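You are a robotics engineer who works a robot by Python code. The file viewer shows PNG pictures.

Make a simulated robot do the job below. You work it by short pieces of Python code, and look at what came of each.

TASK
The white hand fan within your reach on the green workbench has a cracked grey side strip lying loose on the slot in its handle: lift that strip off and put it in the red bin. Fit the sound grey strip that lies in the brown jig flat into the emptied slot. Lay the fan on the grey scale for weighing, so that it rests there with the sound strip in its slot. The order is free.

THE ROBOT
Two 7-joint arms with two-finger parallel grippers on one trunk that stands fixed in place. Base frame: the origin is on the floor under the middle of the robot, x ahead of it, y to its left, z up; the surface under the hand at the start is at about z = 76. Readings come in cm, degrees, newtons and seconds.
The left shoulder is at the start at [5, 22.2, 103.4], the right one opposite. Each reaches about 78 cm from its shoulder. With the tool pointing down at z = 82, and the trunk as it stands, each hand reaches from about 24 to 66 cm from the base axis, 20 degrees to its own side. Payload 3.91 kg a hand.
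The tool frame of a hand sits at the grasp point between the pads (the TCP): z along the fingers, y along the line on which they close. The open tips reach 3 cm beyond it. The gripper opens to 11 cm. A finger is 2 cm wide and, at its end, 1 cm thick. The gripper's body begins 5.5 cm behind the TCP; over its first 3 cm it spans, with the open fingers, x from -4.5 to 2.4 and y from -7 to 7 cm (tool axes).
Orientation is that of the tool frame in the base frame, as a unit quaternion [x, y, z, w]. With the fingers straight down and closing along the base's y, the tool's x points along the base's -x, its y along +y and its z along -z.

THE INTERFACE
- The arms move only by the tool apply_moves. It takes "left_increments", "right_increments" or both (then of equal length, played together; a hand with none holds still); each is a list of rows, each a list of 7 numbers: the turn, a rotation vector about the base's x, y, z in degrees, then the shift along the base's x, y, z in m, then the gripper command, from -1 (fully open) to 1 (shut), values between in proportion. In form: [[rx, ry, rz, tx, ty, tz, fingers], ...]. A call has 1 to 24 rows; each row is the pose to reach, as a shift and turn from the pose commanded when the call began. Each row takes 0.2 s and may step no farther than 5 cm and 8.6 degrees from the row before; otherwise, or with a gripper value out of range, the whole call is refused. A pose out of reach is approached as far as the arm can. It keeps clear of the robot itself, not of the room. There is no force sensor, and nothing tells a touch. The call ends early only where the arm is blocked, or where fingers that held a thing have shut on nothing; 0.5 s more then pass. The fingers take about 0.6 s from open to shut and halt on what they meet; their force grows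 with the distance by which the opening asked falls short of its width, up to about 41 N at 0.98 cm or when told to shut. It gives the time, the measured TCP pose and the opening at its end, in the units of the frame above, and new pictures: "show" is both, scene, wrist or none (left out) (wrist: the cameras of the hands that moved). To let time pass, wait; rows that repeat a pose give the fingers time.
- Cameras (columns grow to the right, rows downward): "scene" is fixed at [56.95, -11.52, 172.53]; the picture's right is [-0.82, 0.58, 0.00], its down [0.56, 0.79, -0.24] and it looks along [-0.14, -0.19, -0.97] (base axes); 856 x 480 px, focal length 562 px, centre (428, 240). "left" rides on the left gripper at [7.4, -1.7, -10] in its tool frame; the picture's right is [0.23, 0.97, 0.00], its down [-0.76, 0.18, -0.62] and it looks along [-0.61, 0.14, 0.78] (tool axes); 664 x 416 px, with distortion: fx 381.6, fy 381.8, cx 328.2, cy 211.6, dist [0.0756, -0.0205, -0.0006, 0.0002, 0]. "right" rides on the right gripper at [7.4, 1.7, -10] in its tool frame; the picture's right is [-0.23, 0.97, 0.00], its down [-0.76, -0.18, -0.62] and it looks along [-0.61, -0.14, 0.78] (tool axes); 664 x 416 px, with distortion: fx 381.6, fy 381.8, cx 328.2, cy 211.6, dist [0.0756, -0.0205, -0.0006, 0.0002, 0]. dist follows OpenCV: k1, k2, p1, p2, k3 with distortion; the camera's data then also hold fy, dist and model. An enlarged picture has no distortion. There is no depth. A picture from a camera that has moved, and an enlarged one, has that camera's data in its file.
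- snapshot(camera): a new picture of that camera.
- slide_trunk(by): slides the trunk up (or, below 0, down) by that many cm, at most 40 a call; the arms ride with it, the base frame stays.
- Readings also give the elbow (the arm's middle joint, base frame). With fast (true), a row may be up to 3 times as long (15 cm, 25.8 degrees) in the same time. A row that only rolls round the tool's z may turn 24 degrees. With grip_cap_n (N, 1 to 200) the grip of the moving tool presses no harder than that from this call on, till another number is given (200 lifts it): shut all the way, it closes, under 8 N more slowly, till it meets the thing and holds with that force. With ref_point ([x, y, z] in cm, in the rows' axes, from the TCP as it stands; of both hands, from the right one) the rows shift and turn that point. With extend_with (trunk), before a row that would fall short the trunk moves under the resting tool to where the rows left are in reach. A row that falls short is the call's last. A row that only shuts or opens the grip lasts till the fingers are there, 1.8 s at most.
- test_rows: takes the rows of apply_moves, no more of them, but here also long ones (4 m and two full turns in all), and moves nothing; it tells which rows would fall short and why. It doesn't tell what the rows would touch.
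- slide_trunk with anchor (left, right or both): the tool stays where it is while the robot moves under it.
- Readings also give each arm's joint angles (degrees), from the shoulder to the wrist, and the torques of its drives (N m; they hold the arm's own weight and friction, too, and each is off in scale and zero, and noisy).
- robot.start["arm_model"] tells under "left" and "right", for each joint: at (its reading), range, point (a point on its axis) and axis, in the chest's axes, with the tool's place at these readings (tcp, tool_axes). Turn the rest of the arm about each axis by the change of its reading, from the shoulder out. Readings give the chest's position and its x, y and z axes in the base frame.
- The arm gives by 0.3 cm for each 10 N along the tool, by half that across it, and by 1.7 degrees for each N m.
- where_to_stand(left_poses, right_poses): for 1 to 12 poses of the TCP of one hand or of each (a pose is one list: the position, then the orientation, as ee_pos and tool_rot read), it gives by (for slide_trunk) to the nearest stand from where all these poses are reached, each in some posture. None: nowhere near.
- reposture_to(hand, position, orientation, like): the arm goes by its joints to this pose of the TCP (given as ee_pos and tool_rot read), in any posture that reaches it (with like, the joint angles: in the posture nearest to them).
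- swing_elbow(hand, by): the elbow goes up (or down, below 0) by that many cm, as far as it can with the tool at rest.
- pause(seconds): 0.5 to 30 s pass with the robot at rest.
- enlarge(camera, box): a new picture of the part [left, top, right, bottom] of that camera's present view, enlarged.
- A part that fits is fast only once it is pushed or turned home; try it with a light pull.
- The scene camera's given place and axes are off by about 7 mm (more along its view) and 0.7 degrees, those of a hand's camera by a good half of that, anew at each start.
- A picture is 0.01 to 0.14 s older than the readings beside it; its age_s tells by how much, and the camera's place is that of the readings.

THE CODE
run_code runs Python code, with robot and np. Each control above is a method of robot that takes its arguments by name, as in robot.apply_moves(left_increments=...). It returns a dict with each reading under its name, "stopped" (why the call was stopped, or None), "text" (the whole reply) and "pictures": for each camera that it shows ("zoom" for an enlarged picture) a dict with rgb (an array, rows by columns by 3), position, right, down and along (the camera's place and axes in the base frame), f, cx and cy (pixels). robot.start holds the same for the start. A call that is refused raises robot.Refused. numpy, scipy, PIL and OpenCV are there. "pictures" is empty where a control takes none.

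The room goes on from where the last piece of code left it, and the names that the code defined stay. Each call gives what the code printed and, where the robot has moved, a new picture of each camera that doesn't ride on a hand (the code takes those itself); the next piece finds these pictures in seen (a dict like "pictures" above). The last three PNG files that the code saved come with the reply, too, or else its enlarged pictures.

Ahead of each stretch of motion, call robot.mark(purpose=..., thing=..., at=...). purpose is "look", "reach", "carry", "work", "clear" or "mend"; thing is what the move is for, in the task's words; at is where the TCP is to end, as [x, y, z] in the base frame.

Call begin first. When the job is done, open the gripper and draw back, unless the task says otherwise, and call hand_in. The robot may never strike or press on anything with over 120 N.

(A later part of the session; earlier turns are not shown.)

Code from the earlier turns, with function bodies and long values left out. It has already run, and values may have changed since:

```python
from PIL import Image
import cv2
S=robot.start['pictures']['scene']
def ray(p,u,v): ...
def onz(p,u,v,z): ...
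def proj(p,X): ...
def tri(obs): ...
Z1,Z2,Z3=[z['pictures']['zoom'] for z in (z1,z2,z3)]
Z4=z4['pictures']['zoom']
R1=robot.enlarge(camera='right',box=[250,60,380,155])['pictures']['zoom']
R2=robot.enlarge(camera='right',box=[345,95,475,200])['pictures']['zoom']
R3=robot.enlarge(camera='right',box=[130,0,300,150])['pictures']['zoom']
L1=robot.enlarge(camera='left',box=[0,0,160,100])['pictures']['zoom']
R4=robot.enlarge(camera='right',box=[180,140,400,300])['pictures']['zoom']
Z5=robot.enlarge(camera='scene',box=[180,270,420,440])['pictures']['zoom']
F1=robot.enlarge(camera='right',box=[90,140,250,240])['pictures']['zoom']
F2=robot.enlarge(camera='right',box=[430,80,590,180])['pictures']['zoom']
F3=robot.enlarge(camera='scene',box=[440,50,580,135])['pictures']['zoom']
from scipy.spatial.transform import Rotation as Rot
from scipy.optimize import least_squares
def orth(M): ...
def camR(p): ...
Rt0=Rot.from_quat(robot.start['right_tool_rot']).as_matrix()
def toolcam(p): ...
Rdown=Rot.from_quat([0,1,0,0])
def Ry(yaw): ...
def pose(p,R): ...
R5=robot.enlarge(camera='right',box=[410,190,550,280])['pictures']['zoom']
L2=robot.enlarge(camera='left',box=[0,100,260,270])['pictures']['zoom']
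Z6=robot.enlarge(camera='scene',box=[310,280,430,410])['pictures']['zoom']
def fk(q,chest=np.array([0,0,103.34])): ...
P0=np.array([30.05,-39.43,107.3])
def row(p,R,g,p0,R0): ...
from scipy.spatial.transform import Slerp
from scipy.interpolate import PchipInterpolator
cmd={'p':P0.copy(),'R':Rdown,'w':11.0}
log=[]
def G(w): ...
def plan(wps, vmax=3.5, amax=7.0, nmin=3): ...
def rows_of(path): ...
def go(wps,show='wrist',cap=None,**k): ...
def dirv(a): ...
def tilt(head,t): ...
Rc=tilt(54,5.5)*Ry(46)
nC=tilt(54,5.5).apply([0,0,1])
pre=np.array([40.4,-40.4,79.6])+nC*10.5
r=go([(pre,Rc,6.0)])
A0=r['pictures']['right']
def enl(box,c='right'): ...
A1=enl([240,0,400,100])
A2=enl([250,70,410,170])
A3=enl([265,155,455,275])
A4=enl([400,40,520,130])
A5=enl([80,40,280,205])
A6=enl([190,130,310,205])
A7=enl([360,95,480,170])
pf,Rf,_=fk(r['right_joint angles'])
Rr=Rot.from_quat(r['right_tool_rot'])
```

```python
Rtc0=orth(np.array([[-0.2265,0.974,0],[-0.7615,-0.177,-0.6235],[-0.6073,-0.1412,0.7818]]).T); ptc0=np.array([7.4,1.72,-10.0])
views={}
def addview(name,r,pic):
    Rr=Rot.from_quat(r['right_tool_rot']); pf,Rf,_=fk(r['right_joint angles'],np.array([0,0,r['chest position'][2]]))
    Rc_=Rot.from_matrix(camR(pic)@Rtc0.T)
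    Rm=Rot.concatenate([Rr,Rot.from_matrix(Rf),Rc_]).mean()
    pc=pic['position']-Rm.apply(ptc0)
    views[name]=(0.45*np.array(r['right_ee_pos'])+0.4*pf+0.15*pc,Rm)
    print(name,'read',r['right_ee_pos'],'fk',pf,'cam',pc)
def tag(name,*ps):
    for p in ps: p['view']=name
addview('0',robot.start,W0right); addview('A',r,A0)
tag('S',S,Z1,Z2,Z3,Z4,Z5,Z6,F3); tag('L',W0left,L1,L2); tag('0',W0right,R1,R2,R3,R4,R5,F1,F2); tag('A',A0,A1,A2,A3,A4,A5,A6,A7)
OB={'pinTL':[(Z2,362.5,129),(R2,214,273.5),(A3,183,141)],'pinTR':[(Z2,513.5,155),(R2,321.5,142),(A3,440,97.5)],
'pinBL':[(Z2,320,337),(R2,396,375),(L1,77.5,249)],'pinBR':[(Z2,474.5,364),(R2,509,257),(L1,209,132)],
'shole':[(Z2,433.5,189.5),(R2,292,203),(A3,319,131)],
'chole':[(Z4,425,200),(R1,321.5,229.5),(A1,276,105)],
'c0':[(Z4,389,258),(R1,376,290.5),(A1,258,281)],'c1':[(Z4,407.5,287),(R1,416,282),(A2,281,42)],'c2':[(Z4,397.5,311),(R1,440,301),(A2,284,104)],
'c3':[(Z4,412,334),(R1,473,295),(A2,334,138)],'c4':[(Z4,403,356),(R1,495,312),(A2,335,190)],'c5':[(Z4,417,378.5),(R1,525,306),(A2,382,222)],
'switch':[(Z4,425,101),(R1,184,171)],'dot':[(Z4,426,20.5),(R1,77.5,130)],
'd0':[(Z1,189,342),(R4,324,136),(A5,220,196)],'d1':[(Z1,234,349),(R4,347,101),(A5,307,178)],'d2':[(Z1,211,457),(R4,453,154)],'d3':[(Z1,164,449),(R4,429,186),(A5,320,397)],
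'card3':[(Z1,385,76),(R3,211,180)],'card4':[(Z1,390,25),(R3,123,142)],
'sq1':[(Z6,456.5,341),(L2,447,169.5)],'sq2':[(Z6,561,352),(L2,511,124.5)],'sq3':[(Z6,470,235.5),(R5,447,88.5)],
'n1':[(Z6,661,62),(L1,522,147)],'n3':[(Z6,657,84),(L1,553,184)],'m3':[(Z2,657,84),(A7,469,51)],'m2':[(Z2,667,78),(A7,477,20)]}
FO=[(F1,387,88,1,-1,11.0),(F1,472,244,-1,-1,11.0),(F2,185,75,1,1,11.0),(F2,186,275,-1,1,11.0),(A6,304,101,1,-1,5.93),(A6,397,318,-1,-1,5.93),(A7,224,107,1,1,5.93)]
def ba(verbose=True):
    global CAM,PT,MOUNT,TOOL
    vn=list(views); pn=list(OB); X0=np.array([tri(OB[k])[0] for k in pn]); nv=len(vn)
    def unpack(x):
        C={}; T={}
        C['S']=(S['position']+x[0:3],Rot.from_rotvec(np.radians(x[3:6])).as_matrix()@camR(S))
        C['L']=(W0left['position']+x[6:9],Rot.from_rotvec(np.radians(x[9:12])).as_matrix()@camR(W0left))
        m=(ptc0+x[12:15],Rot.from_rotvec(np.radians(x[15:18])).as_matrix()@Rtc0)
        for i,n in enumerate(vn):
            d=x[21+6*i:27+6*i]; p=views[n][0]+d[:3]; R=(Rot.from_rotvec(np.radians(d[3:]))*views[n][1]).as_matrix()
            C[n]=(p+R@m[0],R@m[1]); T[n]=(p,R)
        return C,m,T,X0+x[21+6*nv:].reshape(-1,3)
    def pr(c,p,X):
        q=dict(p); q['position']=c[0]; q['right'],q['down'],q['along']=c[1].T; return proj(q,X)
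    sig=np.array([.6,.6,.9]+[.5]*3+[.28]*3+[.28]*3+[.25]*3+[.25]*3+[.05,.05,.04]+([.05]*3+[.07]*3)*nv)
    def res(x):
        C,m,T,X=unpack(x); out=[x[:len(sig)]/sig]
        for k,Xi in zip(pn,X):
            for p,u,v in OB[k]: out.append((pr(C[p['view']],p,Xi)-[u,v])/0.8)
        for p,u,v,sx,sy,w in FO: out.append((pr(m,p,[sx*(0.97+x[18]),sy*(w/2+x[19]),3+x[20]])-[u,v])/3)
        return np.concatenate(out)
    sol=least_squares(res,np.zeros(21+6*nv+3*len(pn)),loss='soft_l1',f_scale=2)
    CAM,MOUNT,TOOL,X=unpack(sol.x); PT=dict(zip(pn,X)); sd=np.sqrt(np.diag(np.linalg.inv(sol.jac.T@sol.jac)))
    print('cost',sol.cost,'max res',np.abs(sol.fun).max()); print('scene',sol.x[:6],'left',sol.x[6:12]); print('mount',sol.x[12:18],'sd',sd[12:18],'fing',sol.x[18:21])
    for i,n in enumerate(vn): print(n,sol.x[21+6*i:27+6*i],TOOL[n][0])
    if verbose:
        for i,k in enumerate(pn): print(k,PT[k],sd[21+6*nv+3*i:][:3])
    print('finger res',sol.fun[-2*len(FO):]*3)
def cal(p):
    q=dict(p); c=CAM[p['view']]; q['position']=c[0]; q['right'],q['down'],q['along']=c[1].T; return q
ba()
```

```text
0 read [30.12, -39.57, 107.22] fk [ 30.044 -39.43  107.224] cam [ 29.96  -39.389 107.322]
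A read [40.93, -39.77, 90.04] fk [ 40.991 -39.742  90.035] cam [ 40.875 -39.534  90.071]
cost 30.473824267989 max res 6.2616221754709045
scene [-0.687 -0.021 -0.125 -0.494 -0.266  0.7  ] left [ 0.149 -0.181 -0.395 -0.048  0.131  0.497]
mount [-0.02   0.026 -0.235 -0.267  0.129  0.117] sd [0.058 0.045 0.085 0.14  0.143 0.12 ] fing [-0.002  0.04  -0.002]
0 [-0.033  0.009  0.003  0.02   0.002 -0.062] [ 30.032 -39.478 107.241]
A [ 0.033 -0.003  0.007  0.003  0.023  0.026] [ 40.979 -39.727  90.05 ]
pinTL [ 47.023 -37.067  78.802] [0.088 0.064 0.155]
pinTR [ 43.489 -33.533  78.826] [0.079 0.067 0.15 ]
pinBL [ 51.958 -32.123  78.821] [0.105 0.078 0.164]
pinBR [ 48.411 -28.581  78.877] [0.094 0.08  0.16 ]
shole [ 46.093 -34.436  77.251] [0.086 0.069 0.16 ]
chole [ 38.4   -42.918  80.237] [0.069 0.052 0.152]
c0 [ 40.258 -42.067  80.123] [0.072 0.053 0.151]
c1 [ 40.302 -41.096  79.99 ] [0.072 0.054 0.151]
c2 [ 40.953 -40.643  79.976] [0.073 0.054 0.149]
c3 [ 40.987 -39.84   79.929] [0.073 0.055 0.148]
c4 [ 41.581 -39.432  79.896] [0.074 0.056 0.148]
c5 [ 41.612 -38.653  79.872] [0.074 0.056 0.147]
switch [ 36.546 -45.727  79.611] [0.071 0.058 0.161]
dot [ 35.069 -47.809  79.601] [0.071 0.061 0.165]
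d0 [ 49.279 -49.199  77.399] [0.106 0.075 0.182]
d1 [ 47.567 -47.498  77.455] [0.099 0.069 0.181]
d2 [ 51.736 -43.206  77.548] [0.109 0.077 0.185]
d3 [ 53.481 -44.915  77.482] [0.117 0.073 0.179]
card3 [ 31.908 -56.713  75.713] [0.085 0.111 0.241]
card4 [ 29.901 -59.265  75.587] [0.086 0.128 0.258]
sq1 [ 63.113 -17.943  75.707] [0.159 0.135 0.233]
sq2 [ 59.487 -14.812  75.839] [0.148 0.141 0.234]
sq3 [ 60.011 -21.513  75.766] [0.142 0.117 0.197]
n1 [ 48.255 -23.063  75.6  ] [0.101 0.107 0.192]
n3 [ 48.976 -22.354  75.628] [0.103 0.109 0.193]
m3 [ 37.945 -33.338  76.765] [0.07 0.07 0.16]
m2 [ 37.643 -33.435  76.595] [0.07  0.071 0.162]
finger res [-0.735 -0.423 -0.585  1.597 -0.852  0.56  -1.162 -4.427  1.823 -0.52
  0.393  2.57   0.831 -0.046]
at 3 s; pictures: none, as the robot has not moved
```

```python
OB.pop('m2');OB.pop('m3');ba()
Image.fromarray(A4['rgb']).save('A4.png')
def crop(p,box,k,name):
    l,t,r_,b=box; im=Image.fromarray(p['rgb']).crop(box).resize(((r_-l)*k,(b-t)*k),Image.BICUBIC); im.save(name)
crop(Z4,(340,10,500,240),4,'c1.png'); crop(Z4,(340,220,500,450),4,'c2.png')
```

```text
cost 15.530821141381823 max res 1.5590032072817948
scene [ 0.064 -0.562  0.289 -0.174  0.15   0.527] left [ 0.103 -0.154 -0.257 -0.044  0.12   0.437]
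mount [-0.019  0.083 -0.216 -0.058  0.11   0.155] sd [0.057 0.045 0.084 0.141 0.141 0.119] fing [-0.     0.04   0.001]
0 [-0.013  0.025  0.003  0.038  0.004 -0.009] [ 30.053 -39.462 107.24 ]
A [ 0.009 -0.016  0.003 -0.023 -0.009 -0.008] [ 40.956 -39.739  90.046]
pinTL [ 46.986 -37.128  78.886] [0.086 0.064 0.154]
pinTR [ 43.462 -33.603  78.893] [0.076 0.067 0.149]
pinBL [ 51.948 -32.192  78.846] [0.101 0.077 0.162]
pinBR [ 48.401 -28.647  78.884] [0.091 0.08  0.158]
shole [ 46.064 -34.504  77.323] [0.084 0.069 0.159]
chole [ 38.36  -42.946  80.436] [0.067 0.052 0.155]
c0 [ 40.21  -42.104  80.296] [0.07  0.053 0.153]
c1 [ 40.257 -41.141  80.154] [0.07  0.054 0.152]
c2 [ 40.907 -40.69   80.127] [0.071 0.054 0.15 ]
c3 [ 40.944 -39.892  80.072] [0.071 0.055 0.149]
c4 [ 41.537 -39.487  80.03 ] [0.072 0.056 0.149]
c5 [ 41.571 -38.711  79.996] [0.072 0.057 0.147]
switch [ 36.491 -45.736  79.86 ] [0.069 0.058 0.166]
dot [ 35.014 -47.799  79.885] [0.069 0.061 0.172]
d0 [ 49.213 -49.216  77.559] [0.103 0.074 0.181]
d1 [ 47.502 -47.518  77.62 ] [0.097 0.069 0.18 ]
d2 [ 51.691 -43.256  77.662] [0.106 0.077 0.184]
d3 [ 53.433 -44.959  77.595] [0.114 0.073 0.178]
card3 [ 31.85  -56.593  76.178] [0.082 0.111 0.251]
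card4 [ 29.854 -59.095  76.118] [0.083 0.129 0.269]
sq1 [ 63.161 -17.986  75.713] [0.156 0.131 0.228]
sq2 [ 59.535 -14.839  75.834] [0.144 0.137 0.23 ]
sq3 [ 60.045 -21.574  75.694] [0.139 0.114 0.196]
n1 [ 48.231 -23.085  75.651] [0.098 0.104 0.19 ]
n3 [ 48.957 -22.377  75.674] [0.1   0.106 0.191]
finger res [-0.717 -1.041 -0.383  1.065 -0.539  1.144 -0.751 -3.371  1.294 -0.869
  0.178  2.417  0.368  0.501]
at 3 s; pictures: A4.png, c1.png, c2.png
```

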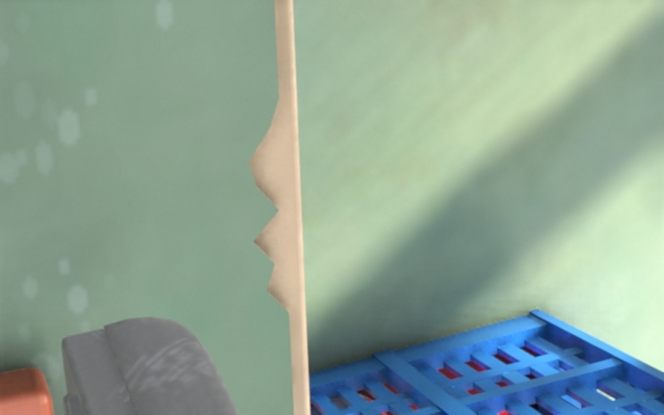

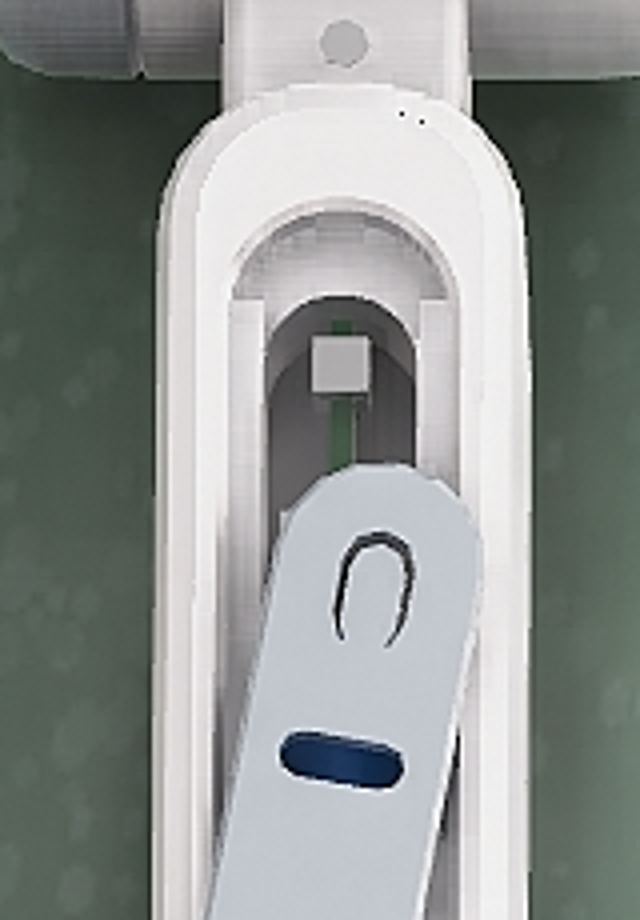

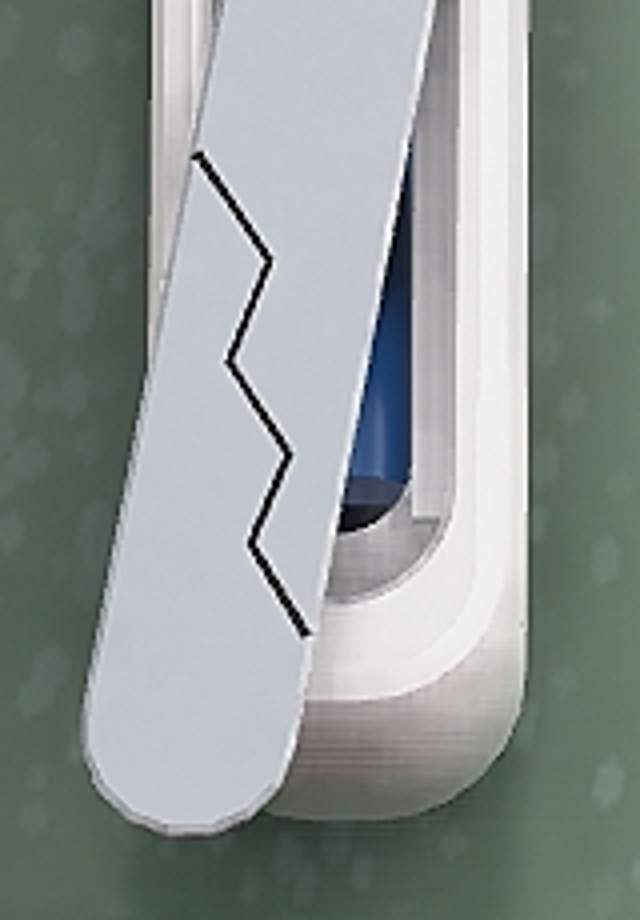

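```python
from scipy.ndimage import map_coordinates, gaussian_filter
def projN(p,X):
    X=np.asarray(X,float)-p['position']; z=X@p['along']; x=X@p['right']/z; y=X@p['down']/z
    if p.get('dist') is not None:
        k1,k2,p1,p2,k3=p['dist']; r_=x*x+y*y; s=1+k1*r_+k2*r_*r_
        x,y=x*s+2*p1*x*y+p2*(r_+2*x*x), y*s+p1*(r_+2*y*y)+2*p2*x*y
    return np.stack([p['cx']+p['f']*x,p['cy']+p.get('fy',p['f'])*y],-1)
def rect(p,o,a,b,ra,rb,k):
    aa,bb=np.meshgrid(np.arange(ra[0],ra[1],1/k),np.arange(rb[0],rb[1],1/k))
    uv=projN(p,np.array(o)+aa[...,None]*np.array(a)+bb[...,None]*np.array(b))-0.5
    return cv2.remap(p['rgb'],uv[...,0].astype('f4'),uv[...,1].astype('f4'),cv2.INTER_CUBIC,borderValue=(0,0,0))
def green(im):
    im=im.astype(float); return ((im[...,1]>im[...,0]*1.12)&(im[...,1]>im[...,2]*1.04)&(im[...,1]>50)).mean()>0.995
def hp(im):
    g=im.astype('f4').mean(2); return gaussian_filter(g,1.5)-gaussian_filter(g,9)
def subpk(m):
    _,mx,_,(x,y)=cv2.minMaxLoc(m)
    if not(0<x<m.shape[1]-1 and 0<y<m.shape[0]-1): return 0,0,0
    f=lambda a,b,c:0.5*(a-c)/(a-2*b+c)
    return mx,x+f(*m[y,x-1:x+2]),y+f(*m[y-1:y+2,x])
def benchmatch(pics,zb,xs,ys,th=0.7):
    out={};k=40;h=0.8;s=0.35;cp=[cal(p) for p in pics]
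    for x in xs:
        for y in ys:
            o=np.array([x,y,zb]);ob=[];T=None;used=set()
            for p,c in zip(pics,cp):
                if p['view'] in used: continue
                uv=projN(c,o)
                if not(0<uv[0]<p['rgb'].shape[1] and 0<uv[1]<p['rgb'].shape[0]): continue
                im=rect(c,o,[1,0,0],[0,1,0],(-h-s,h+s),(-h-s,h+s),k); n=int(round(s*k))
                if not green(im): continue
                g=hp(im)
                if T is None: T=g[n:-n,n:-n].copy(); ob.append((p,*uv)); used.add(p['view']); continue
                mx,dx,dy=subpk(cv2.matchTemplate(g,T,cv2.TM_CCOEFF_NORMED))
                if mx>th: ob.append((p,*projN(c,o+[(dx-n)/k,(dy-n)/k,0]))); used.add(p['view'])
            if len(ob)>=2: out['b_%.1f_%.1f'%(x,y)]=ob
    return out
bm=benchmatch([A1,A2,A3,A4,A5,R1,R2,R3,R4,R5,L1,Z4,Z2,Z1,Z6],75.75,np.arange(28,62,1.5),np.arange(-60,-16,1.5))
from collections import Counter
print(Counter(''.join(o[0]['view'] for o in v) for v in bm.values()))
def ba(verbose=True):
    global CAM,PT,MOUNT,TOOL,SOL
    vn=list(views); pn=list(OB); X0=np.array([tri(OB[k])[0] for k in pn]); nv=len(vn); cn=['S','L']+vn
    O=[(i,cn.index(p['view']),p['f'],(u-p['cx'])/p['f'],(v-p['cy'])/p['f']) for i,k in enumerate(pn) for p,u,v in OB[k]]
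    O=np.array(O);ip=O[:,0].astype(int);ic=O[:,1].astype(int)
    groups=[[i for i,k in enumerate(pn) if k.startswith(g)] for g in ('b_','pin',('d0','d1','d2','d3'))]
    def unpack(x):
        C={}; T={}
        C['S']=(S['position']+x[0:3],Rot.from_rotvec(np.radians(x[3:6])).as_matrix()@camR(S))
        C['L']=(W0left['position']+x[6:9],Rot.from_rotvec(np.radians(x[9:12])).as_matrix()@camR(W0left))
        m=(ptc0+x[12:15],Rot.from_rotvec(np.radians(x[15:18])).as_matrix()@Rtc0)
        for i,n in enumerate(vn):
            d=x[21+6*i:27+6*i]; p=views[n][0]+d[:3]; R=(Rot.from_rotvec(np.radians(d[3:]))*views[n][1]).as_matrix()
            C[n]=(p+R@m[0],R@m[1]); T[n]=(p,R)
        return C,m,T,X0+x[21+6*nv:].reshape(-1,3)
    def pr(c,p,X):
        Y=(np.array(X)-c[0])@c[1]; return np.array([p['cx'],p['cy']])+p['f']*Y[:2]/Y[2]
    sig=np.array([.6,.6,.9]+[.5]*3+[.28]*3+[.28]*3+[.25]*3+[.25]*3+[.05,.05,.04]+([.05]*3+[.06]*3)*nv)
    def res(x):
        C,m,T,X=unpack(x); out=[x[:len(sig)]/sig]
        Pc=np.array([C[n][0] for n in cn]);Rc_=np.array([C[n][1] for n in cn])
        Y=np.einsum('ni,nij->nj',X[ip]-Pc[ic],Rc_[ic]); out.append(((Y[:,:2]/Y[:,2:]-O[:,3:5])*O[:,2:3]/0.8).ravel())
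        for g in groups:
            if g: out.append((X[g,2]-X[g,2].mean())/0.01)
        for p,u,v,sx,sy,w in FO: out.append((pr(m,p,[sx*(0.97+x[18]),sy*(w/2+x[19]),3+x[20]])-[u,v])/3)
        return np.concatenate(out)
    sol=least_squares(res,np.zeros(21+6*nv+3*len(pn)),max_nfev=8)
    sol=least_squares(res,sol.x,loss='soft_l1',f_scale=2,max_nfev=15); SOL=sol
    CAM,MOUNT,TOOL,X=unpack(sol.x); PT=dict(zip(pn,X)); sd=np.sqrt(np.diag(np.linalg.inv(sol.jac.T@sol.jac)))
    print('cost',sol.cost,'max res',np.abs(sol.fun).max()); print('scene',sol.x[:6],'left',sol.x[6:12]); print('mount',sol.x[12:18],'sd',sd[12:18],'fing',sol.x[18:21])
    for i,n in enumerate(vn): print(n,sol.x[21+6*i:27+6*i],TOOL[n][0])
    print('bench z',X[groups[0],2].mean())
    e=np.linalg.norm(sol.fun[len(sig):len(sig)+2*len(O)].reshape(-1,2),axis=1)*0.8
    print('bad',[(pn[ip[j]],cn[ic[j]],round(e[j],1)) for j in np.where(e>2)[0]])
    if verbose:
        for i,k in enumerate(pn):
            if not k.startswith('b_') and (verbose is True or k.startswith(verbose)): print(k,PT[k],sd[21+6*nv+3*i:][:3])
OB.update(bm); import time; t=time.time(); ba(); print(time.time()-t)
```

```text
Counter({'0S': 59, 'A0S': 7, 'LS': 5, 'AS': 4, '0LS': 4})
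cost 20.599391684425775 max res 1.7735435556648216
scene [-0.155 -0.016 -0.12  -0.565  0.04   0.542] left [ 0.138 -0.205 -0.378 -0.109  0.051  0.383]
mount [ 0.008  0.093 -0.229 -0.031  0.042  0.166] sd [0.048 0.031 0.084 0.08  0.091 0.115] fing [ 0.002  0.046 -0.001]
0 [-0.026  0.03  -0.001  0.035 -0.009 -0.003] [ 30.04  -39.457 107.236]
A [ 0.023 -0.023  0.011 -0.031 -0.008 -0.009] [ 40.969 -39.746  90.054]
bench z 75.84000821000782
bad []
pinTL [ 46.993 -37.139  78.938] [0.08  0.052 0.137]
pinTR [ 43.475 -33.615  78.938] [0.071 0.054 0.137]
pinBL [ 51.931 -32.202  78.937] [0.093 0.064 0.138]
pinBR [ 48.404 -28.671  78.94 ] [0.084 0.066 0.137]
shole [ 46.071 -34.521  77.382] [0.078 0.055 0.144]
chole [ 38.376 -42.955  80.443] [0.062 0.044 0.14 ]
c0 [ 40.226 -42.112  80.312] [0.065 0.045 0.139]
c1 [ 40.274 -41.148  80.169] [0.065 0.044 0.14 ]
c2 [ 40.923 -40.698  80.147] [0.066 0.045 0.138]
c3 [ 40.96  -39.899  80.091] [0.066 0.045 0.138]
c4 [ 41.553 -39.494  80.053] [0.067 0.046 0.138]
c5 [ 41.587 -38.718  80.02 ] [0.067 0.046 0.137]
switch [ 36.511 -45.748  79.861] [0.063 0.051 0.145]
dot [ 35.034 -47.813  79.882] [0.063 0.055 0.145]
d0 [ 49.185 -49.204  77.679] [0.093 0.064 0.147]
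d1 [ 47.504 -47.524  77.68 ] [0.087 0.059 0.147]
d2 [ 51.698 -43.274  77.681] [0.098 0.064 0.147]
d3 [ 53.418 -44.965  77.68 ] [0.103 0.063 0.147]
card3 [ 31.872 -56.623  76.175] [0.074 0.097 0.193]
card4 [ 29.876 -59.131  76.106] [0.075 0.106 0.193]
sq1 [ 63.105 -18.065  75.822] [0.136 0.112 0.185]
sq2 [ 59.494 -14.929  75.938] [0.128 0.116 0.188]
sq3 [ 59.993 -21.621  75.829] [0.124 0.097 0.157]
n1 [ 48.249 -23.142  75.709] [0.09  0.086 0.17 ]
n3 [ 48.971 -22.436  75.735] [0.093 0.088 0.17 ]
1.0382170677185059
at 3 s; pictures: none, as the robot has not moved
```

```python
def frame(head,t,th=None):
    R=tilt(head if th is None else th,t)*Rot.from_euler('z',head,degrees=True); return R.as_matrix()
def stad(L,W,n=24):
    a=np.linspace(-np.pi/2,np.pi/2,n); r_=W/2; h=L/2-r_
    return np.vstack([np.c_[h+r_*np.cos(a),r_*np.sin(a)],np.c_[-h-r_*np.cos(a),-r_*np.sin(a)]])
def panel(pics,o,M,shapes=(),ra=(-6.5,6.5),rb=(-1.8,1.8),k=90,name='p.png'):
    ims=[]
    for p in pics:
        im=rect(cal(p) if 'view' in p else p,o,M[:,0],-M[:,1],ra,rb,k).copy()
        for sh in shapes:
            q=np.c_[(sh[:,0]-ra[0])*k,(-sh[:,1]-rb[0])*k]
            cv2.polylines(im,[np.round(q*16).astype(np.int32)],True,(255,0,255),1,cv2.LINE_AA,4)
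        for a in range(int(np.ceil(ra[0])),int(ra[1])+1):
            x=int((a-ra[0])*k); cv2.line(im,(x,0),(x,10),(255,255,0),1); cv2.putText(im,str(a),(x+2,20),0,0.4,(255,255,0))
        ims.append(im)
    Image.fromarray(np.vstack(ims)).save(name)
cc=PT['chole']+frame(46,4.5,54)[:,0]*2.45
print(cc)
panel([Z4,R1,A1,A2],cc,frame(46,4.5,54),[stad(9.1,1.5)],name='p1.png')
sc=PT['shole']+dirv(45)*2.45; print(sc)
panel([Z2,R2,A3,L1],sc,frame(45,0),[stad(9.1,1.5)],name='p2.png')
```

```text
[ 40.074 -41.198  80.253]
[ 47.804 -32.788  77.382]
at 3 s; pictures: p1.png, p2.png
```

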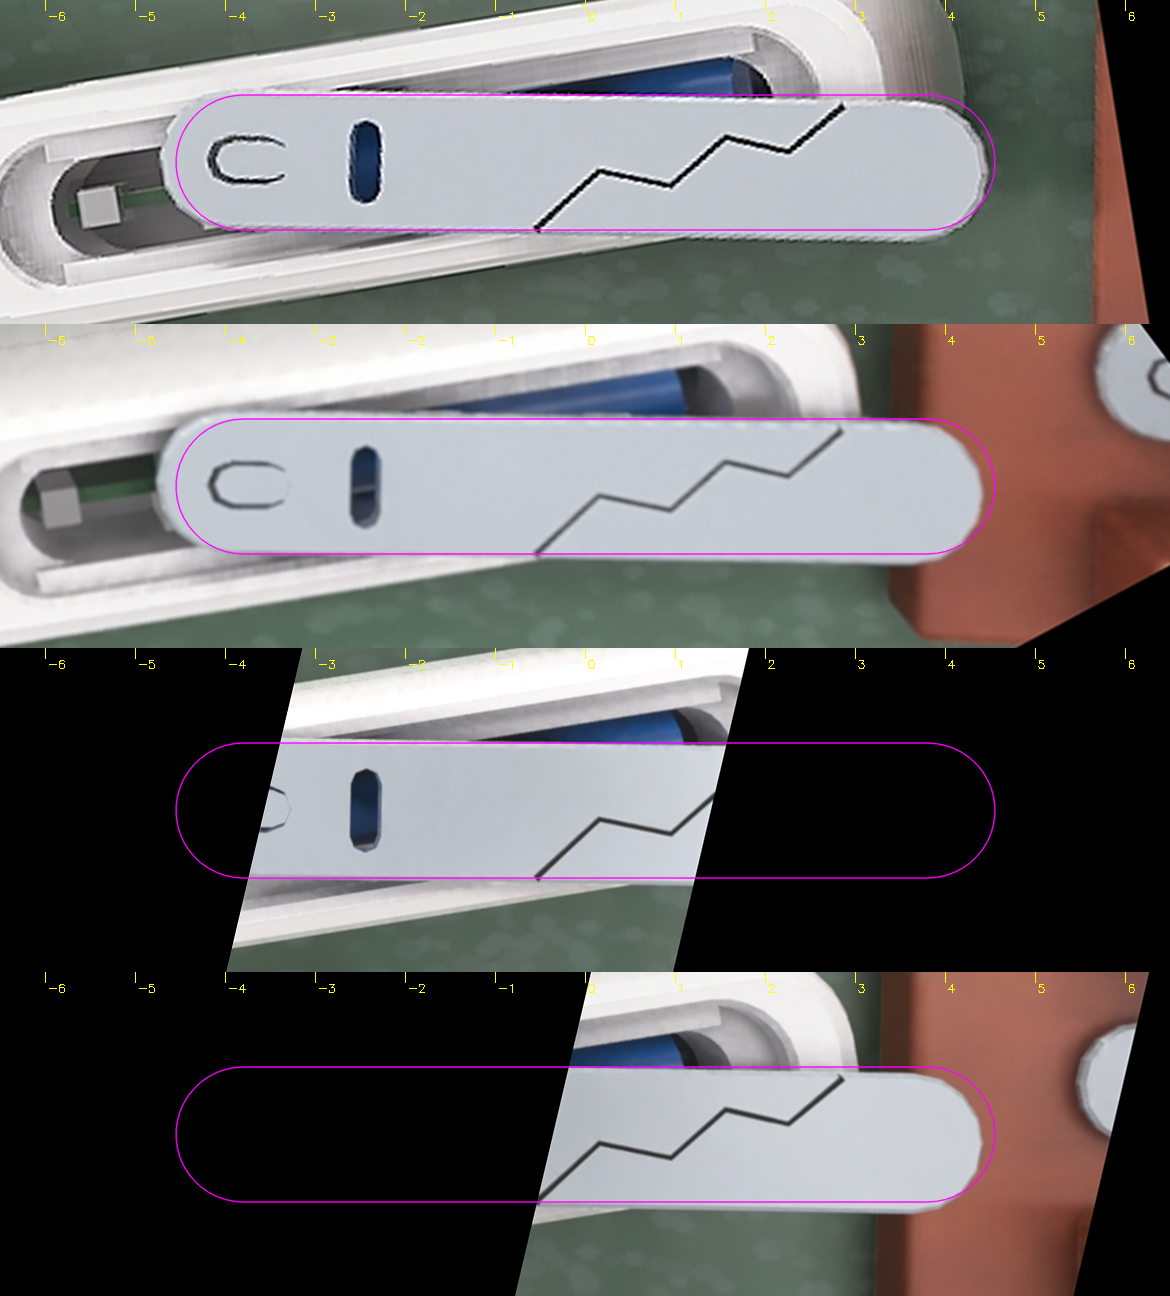

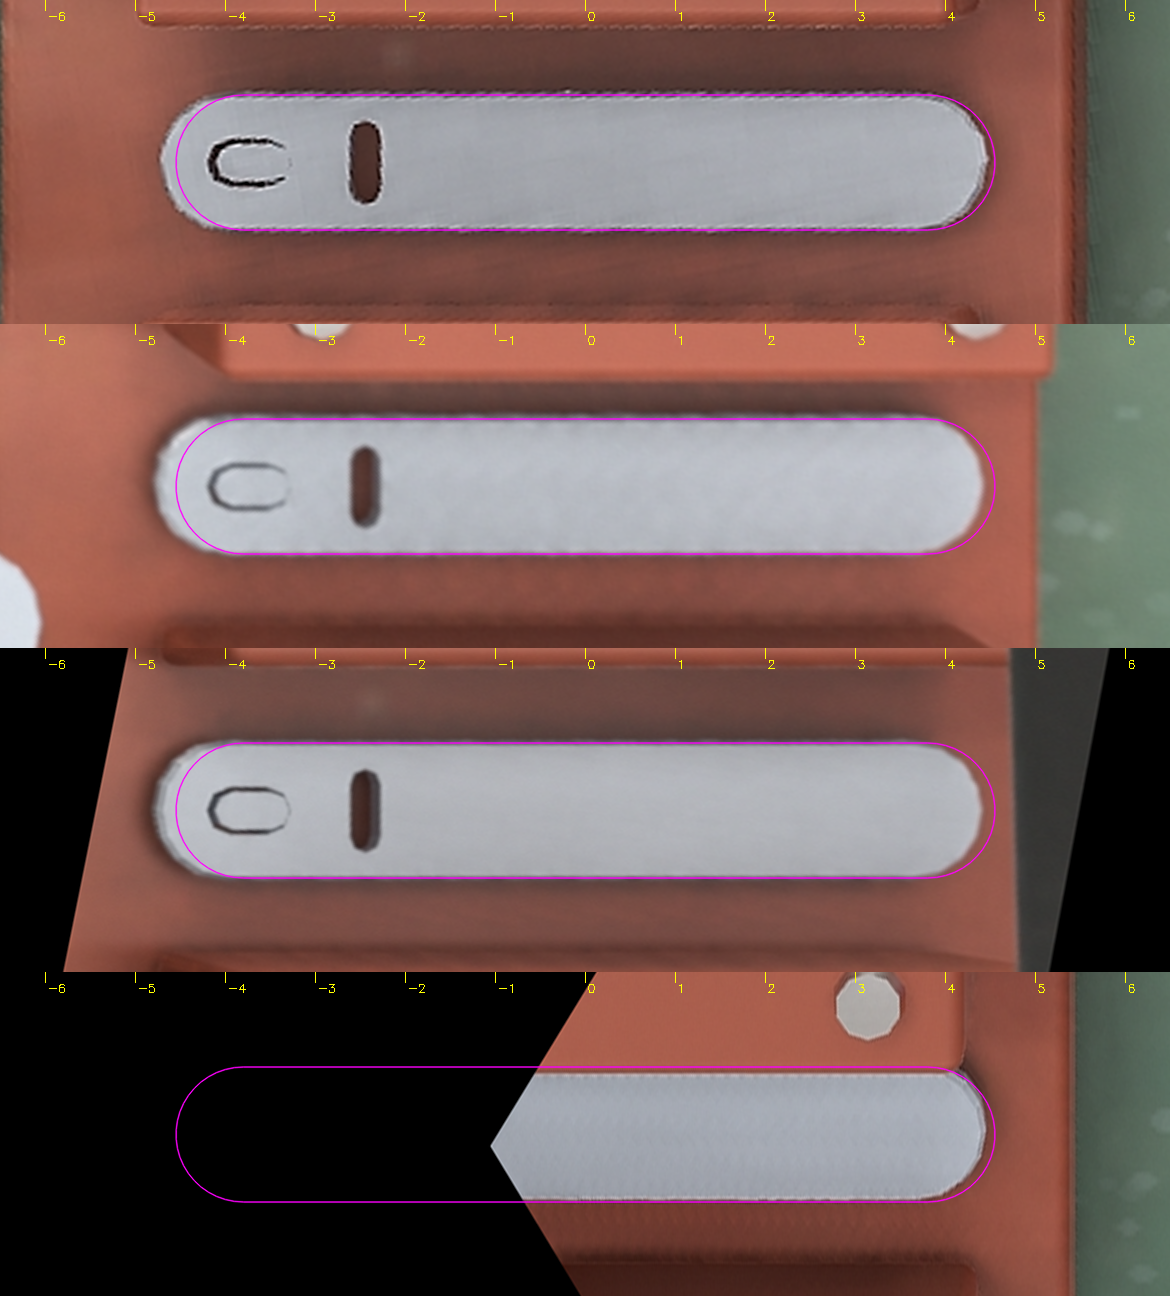

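```python
Mc=frame(46,4.5,54); gc=cc+Mc@[0.6,-0.035,0]; nC=Mc[:,2]; Rc=tilt(54,4.5)*Ry(45.4)
p=gc+nC*4.2
robot.mark(purpose='reach',thing='cracked grey side strip',at=[float(x) for x in gc+nC*2.8])
r=go([(p,Rc,2.7)],vmax=2.5); rB=r
B0=r['pictures']['right']; B1=enl([220,0,400,112]); B2=enl([240,100,420,212]); B3=enl([260,165,440,277]); B4=enl([0,60,230,290]); B5=enl([150,0,300,100]); B6=enl([370,0,560,120])
addview('B',r,B0); tag('B',B0,B1,B2,B3,B4,B5,B6)
for n in ('B0','B1','B2'): Image.fromarray(globals()[n]['rgb']).save(n+'.png')
```

```text
rows 5 stopped None t 4.0 cmd [ 40.708 -40.526  84.393] read [40.75, -40.49, 84.44] rot err [-0.24  -0.162  0.406] w 2.68
 q [-38.8, 120.1, 21.5, 101.1, 107.6, -69.9, -22.3] tau [7.18, 5.28, 6.4, -1.51, -0.04, -0.05, 0.06] chest [0.04, 0.03, 103.37] elbow [16.16, -47.44, 114.11]
B read [40.75, -40.49, 84.44] fk [ 40.716 -40.518  84.369] cam [ 40.657 -40.396  84.406]
at 4 s; pictures: scene, B0.png, B1.png, B2.png
```

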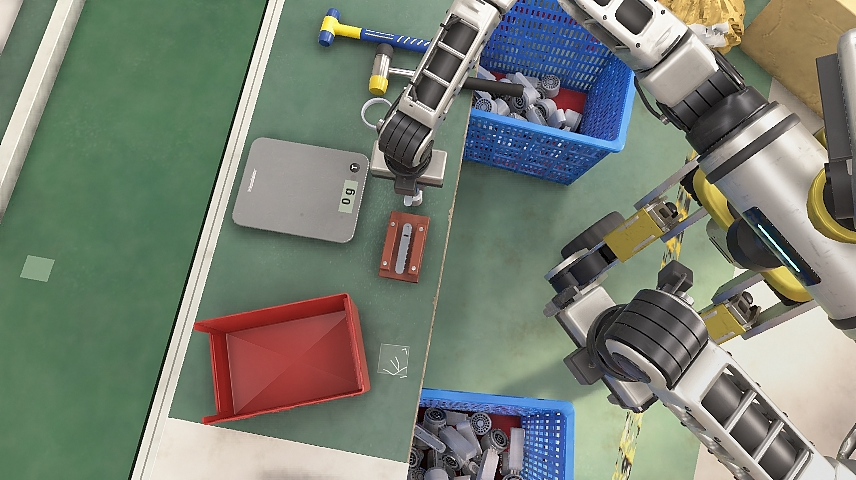

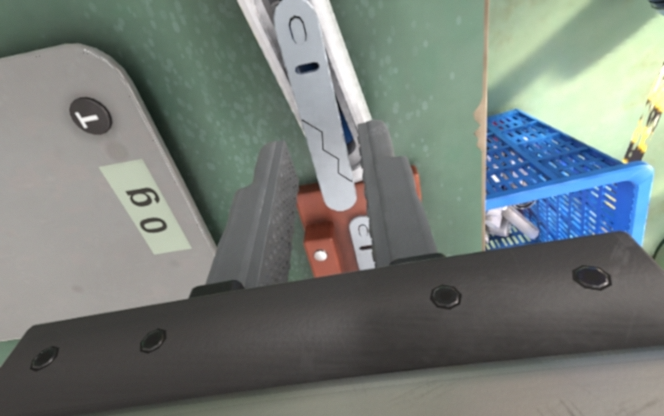

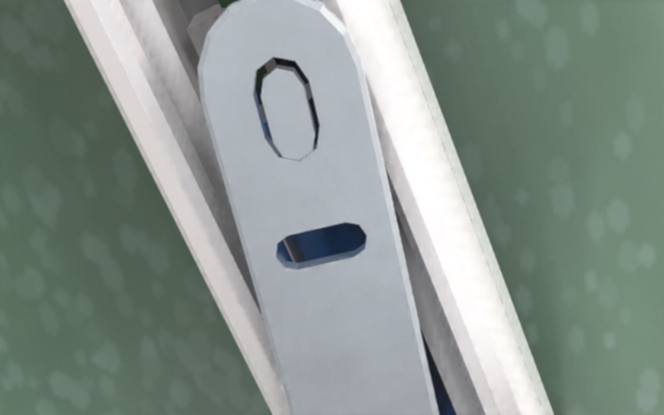

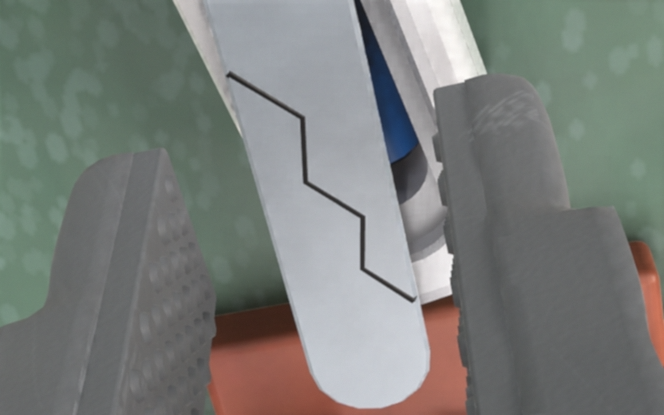

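```python
for k,uv in {'c0':(229,74),'c1':(303,118),'c2':(305.5,181),'c3':(362.5,216),'c4':(363,267.5),'c5':(414,299.5)}.items(): OB[k].append((B2,*uv))
OB['chole'].append((B1,321,245.5))
FO+= [(B2,165,148,1,-1,2.68),(B2,432,88,1,1,2.68)]
ba(False)
def rebench(pics):
    for k in [k for k in OB if k.startswith('b_')]: OB.pop(k)
    bm=benchmatch(pics,75.85,np.arange(28,62,1.2),np.arange(-60,-16,1.2)); print(Counter(''.join(o[0]['view'] for o in v) for v in bm.values())); OB.update(bm)
rebench([B1,B5,B6,B4,A1,A2,A3,A4,A5,R1,R2,R3,R4,R5,L1,Z4,Z2,Z1,Z6]); ba(('c','s','pin','d'))
p_,R_=TOOL['B']
for k in ['chole','c0','c1','c2','c3','c4','c5']: print(k,R_.T@(PT[k]-p_))
for n in ('B3','B4'): Image.fromarray(globals()[n]['rgb']).save(n+'.png')
```

```text
cost 23.342433876743225 max res 1.7666555978533
scene [-0.135 -0.03  -0.047 -0.55   0.041  0.536] left [ 0.141 -0.195 -0.328 -0.11   0.026  0.381]
mount [ 0.041  0.101 -0.264 -0.025  0.003  0.173] sd [0.043 0.03  0.075 0.079 0.088 0.112] fing [0.005 0.062 0.001]
0 [-0.002  0.035  0.004  0.039 -0.01   0.005] [ 30.064 -39.452 107.242]
A [ 0.053 -0.004  0.021 -0.033 -0.014 -0.002] [ 40.999 -39.728  90.063]
B [-0.054 -0.023 -0.016  0.001  0.002 -0.012] [ 40.668 -40.511  84.391]
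bench z 75.90507732175762
bad []
Counter({'0S': 70, 'LS': 10, 'A0S': 6, 'AS': 5, '0LS': 5, 'BS': 4, 'B0S': 4, 'BA0S': 4, 'A0': 2, 'BAS': 1})
cost 26.875944117166984 max res 1.805703242333613
scene [-0.139 -0.034 -0.071 -0.553  0.049  0.548] left [ 0.116 -0.219 -0.319 -0.102  0.019  0.41 ]
mount [ 0.04   0.098 -0.261 -0.038  0.     0.175] sd [0.042 0.028 0.075 0.07  0.079 0.112] fing [0.005 0.061 0.001]
0 [-0.001  0.033  0.006  0.027 -0.008  0.015] [ 30.065 -39.453 107.243]
A [ 0.048 -0.004  0.025 -0.038 -0.027  0.007] [ 40.995 -39.728  90.068]
B [-0.051 -0.021 -0.022  0.016  0.02  -0.034] [ 40.672 -40.508  84.385]
bench z 75.92191348072363
bad []
pinTL [ 47.    -37.13   79.015] [0.065 0.043 0.106]
pinTR [ 43.483 -33.609  79.015] [0.059 0.044 0.106]
pinBL [ 51.937 -32.194  79.014] [0.076 0.054 0.106]
pinBR [ 48.41  -28.666  79.017] [0.07  0.055 0.106]
shole [ 46.08  -34.512  77.459] [0.065 0.046 0.112]
chole [ 38.389 -42.943  80.518] [0.052 0.035 0.109]
c0 [ 40.237 -42.101  80.392] [0.054 0.035 0.107]
c1 [ 40.281 -41.134  80.255] [0.054 0.035 0.107]
c2 [ 40.934 -40.689  80.215] [0.055 0.036 0.106]
c3 [ 40.967 -39.887  80.169] [0.055 0.036 0.106]
c4 [ 41.563 -39.485  80.113] [0.056 0.037 0.106]
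c5 [ 41.599 -38.711  80.084] [0.055 0.037 0.105]
switch [ 36.523 -45.735  79.936] [0.054 0.042 0.116]
dot [ 35.047 -47.799  79.958] [0.054 0.044 0.116]
d0 [ 49.192 -49.185  77.756] [0.077 0.051 0.114]
d1 [ 47.511 -47.506  77.757] [0.072 0.047 0.114]
d2 [ 51.706 -43.26   77.758] [0.082 0.055 0.114]
d3 [ 53.424 -44.949  77.757] [0.085 0.052 0.114]
card3 [ 31.89  -56.6    76.259] [0.066 0.083 0.165]
card4 [ 29.895 -59.105  76.192] [0.067 0.09  0.163]
sq1 [ 63.105 -18.059  75.903] [0.114 0.095 0.156]
sq2 [ 59.495 -14.925  76.016] [0.108 0.097 0.158]
sq3 [ 59.995 -21.616  75.913] [0.103 0.082 0.122]
chole [ 3.022 -0.008  4.119]
c0 [ 1.123 -0.741  4.105]
c1 [ 0.393 -0.095  4.176]
c2 [-0.383 -0.251  4.157]
c3 [-0.981  0.286  4.148]
c4 [-1.687  0.141  4.149]
c5 [-2.267  0.656  4.126]
at 4 s; pictures: B3.png, B4.png
```

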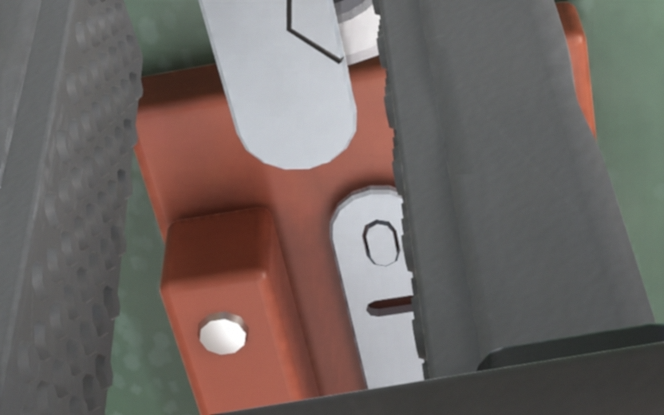

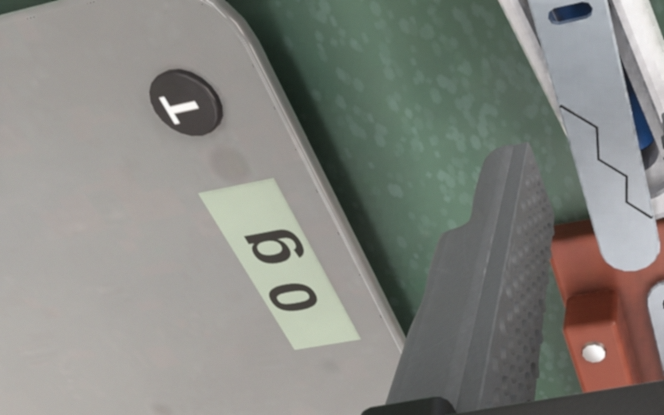

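```python
OB['pinTL'].append((B3,223,336)); OB['d0'].append((B4,199,193)); OB['d1'].append((B4,275,177)); OB['d2'].append((B4,361,339)); OB['d3'].append((B4,295,350))
def grip(w,cap=None,n=1,show='wrist'):
    kw={} if cap is None else {'grip_cap_n':cap}
    r=robot.apply_moves(right_increments=[[0,0,0,0,0,0,G(w)]]*n,show=show,**kw); cmd['w']=w; log.append((dict(cmd),r))
    print('grip stopped',r['stopped'],'t',r['time_s'],'read',r['right_ee_pos'],'w',r['right_grip_width'],'tau',r['right_joint torques']); return r
r=go([(cmd['p']-nC*1.37,Rc,2.3)],vmax=1.0); rC=r
C0=r['pictures']['right']; C1=enl([220,0,400,112]); C2=enl([240,100,420,212])
r=grip(0,cap=10); rD=r
D2=enl([240,100,420,212]); D1=enl([220,0,400,112])
for n in ('C1','C2','D2'): Image.fromarray(globals()[n]['rgb']).save(n+'.png')
```

```text
rows 4 stopped None t 5.2 cmd [ 40.645 -40.613  83.028] read [40.72, -40.58, 83.03] rot err [-0.151 -0.133 -0.17 ] w 2.39
 q [-40.7, 120.1, 21.3, 101.0, 106.9, -67.9, -21.6] tau [6.8, 4.95, 6.56, -1.37, -0.03, -0.07, 0.02] chest [0.04, 0.03, 103.37] elbow [16.48, -47.49, 114.02]
grip stopped None t 6.2 read [40.71, -40.58, 83.01] w 1.5 tau [6.81, 5.16, 6.73, -1.43, 0.04, -0.08, 0.01]
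at 6 s; pictures: scene, C1.png, C2.png, D2.png
```

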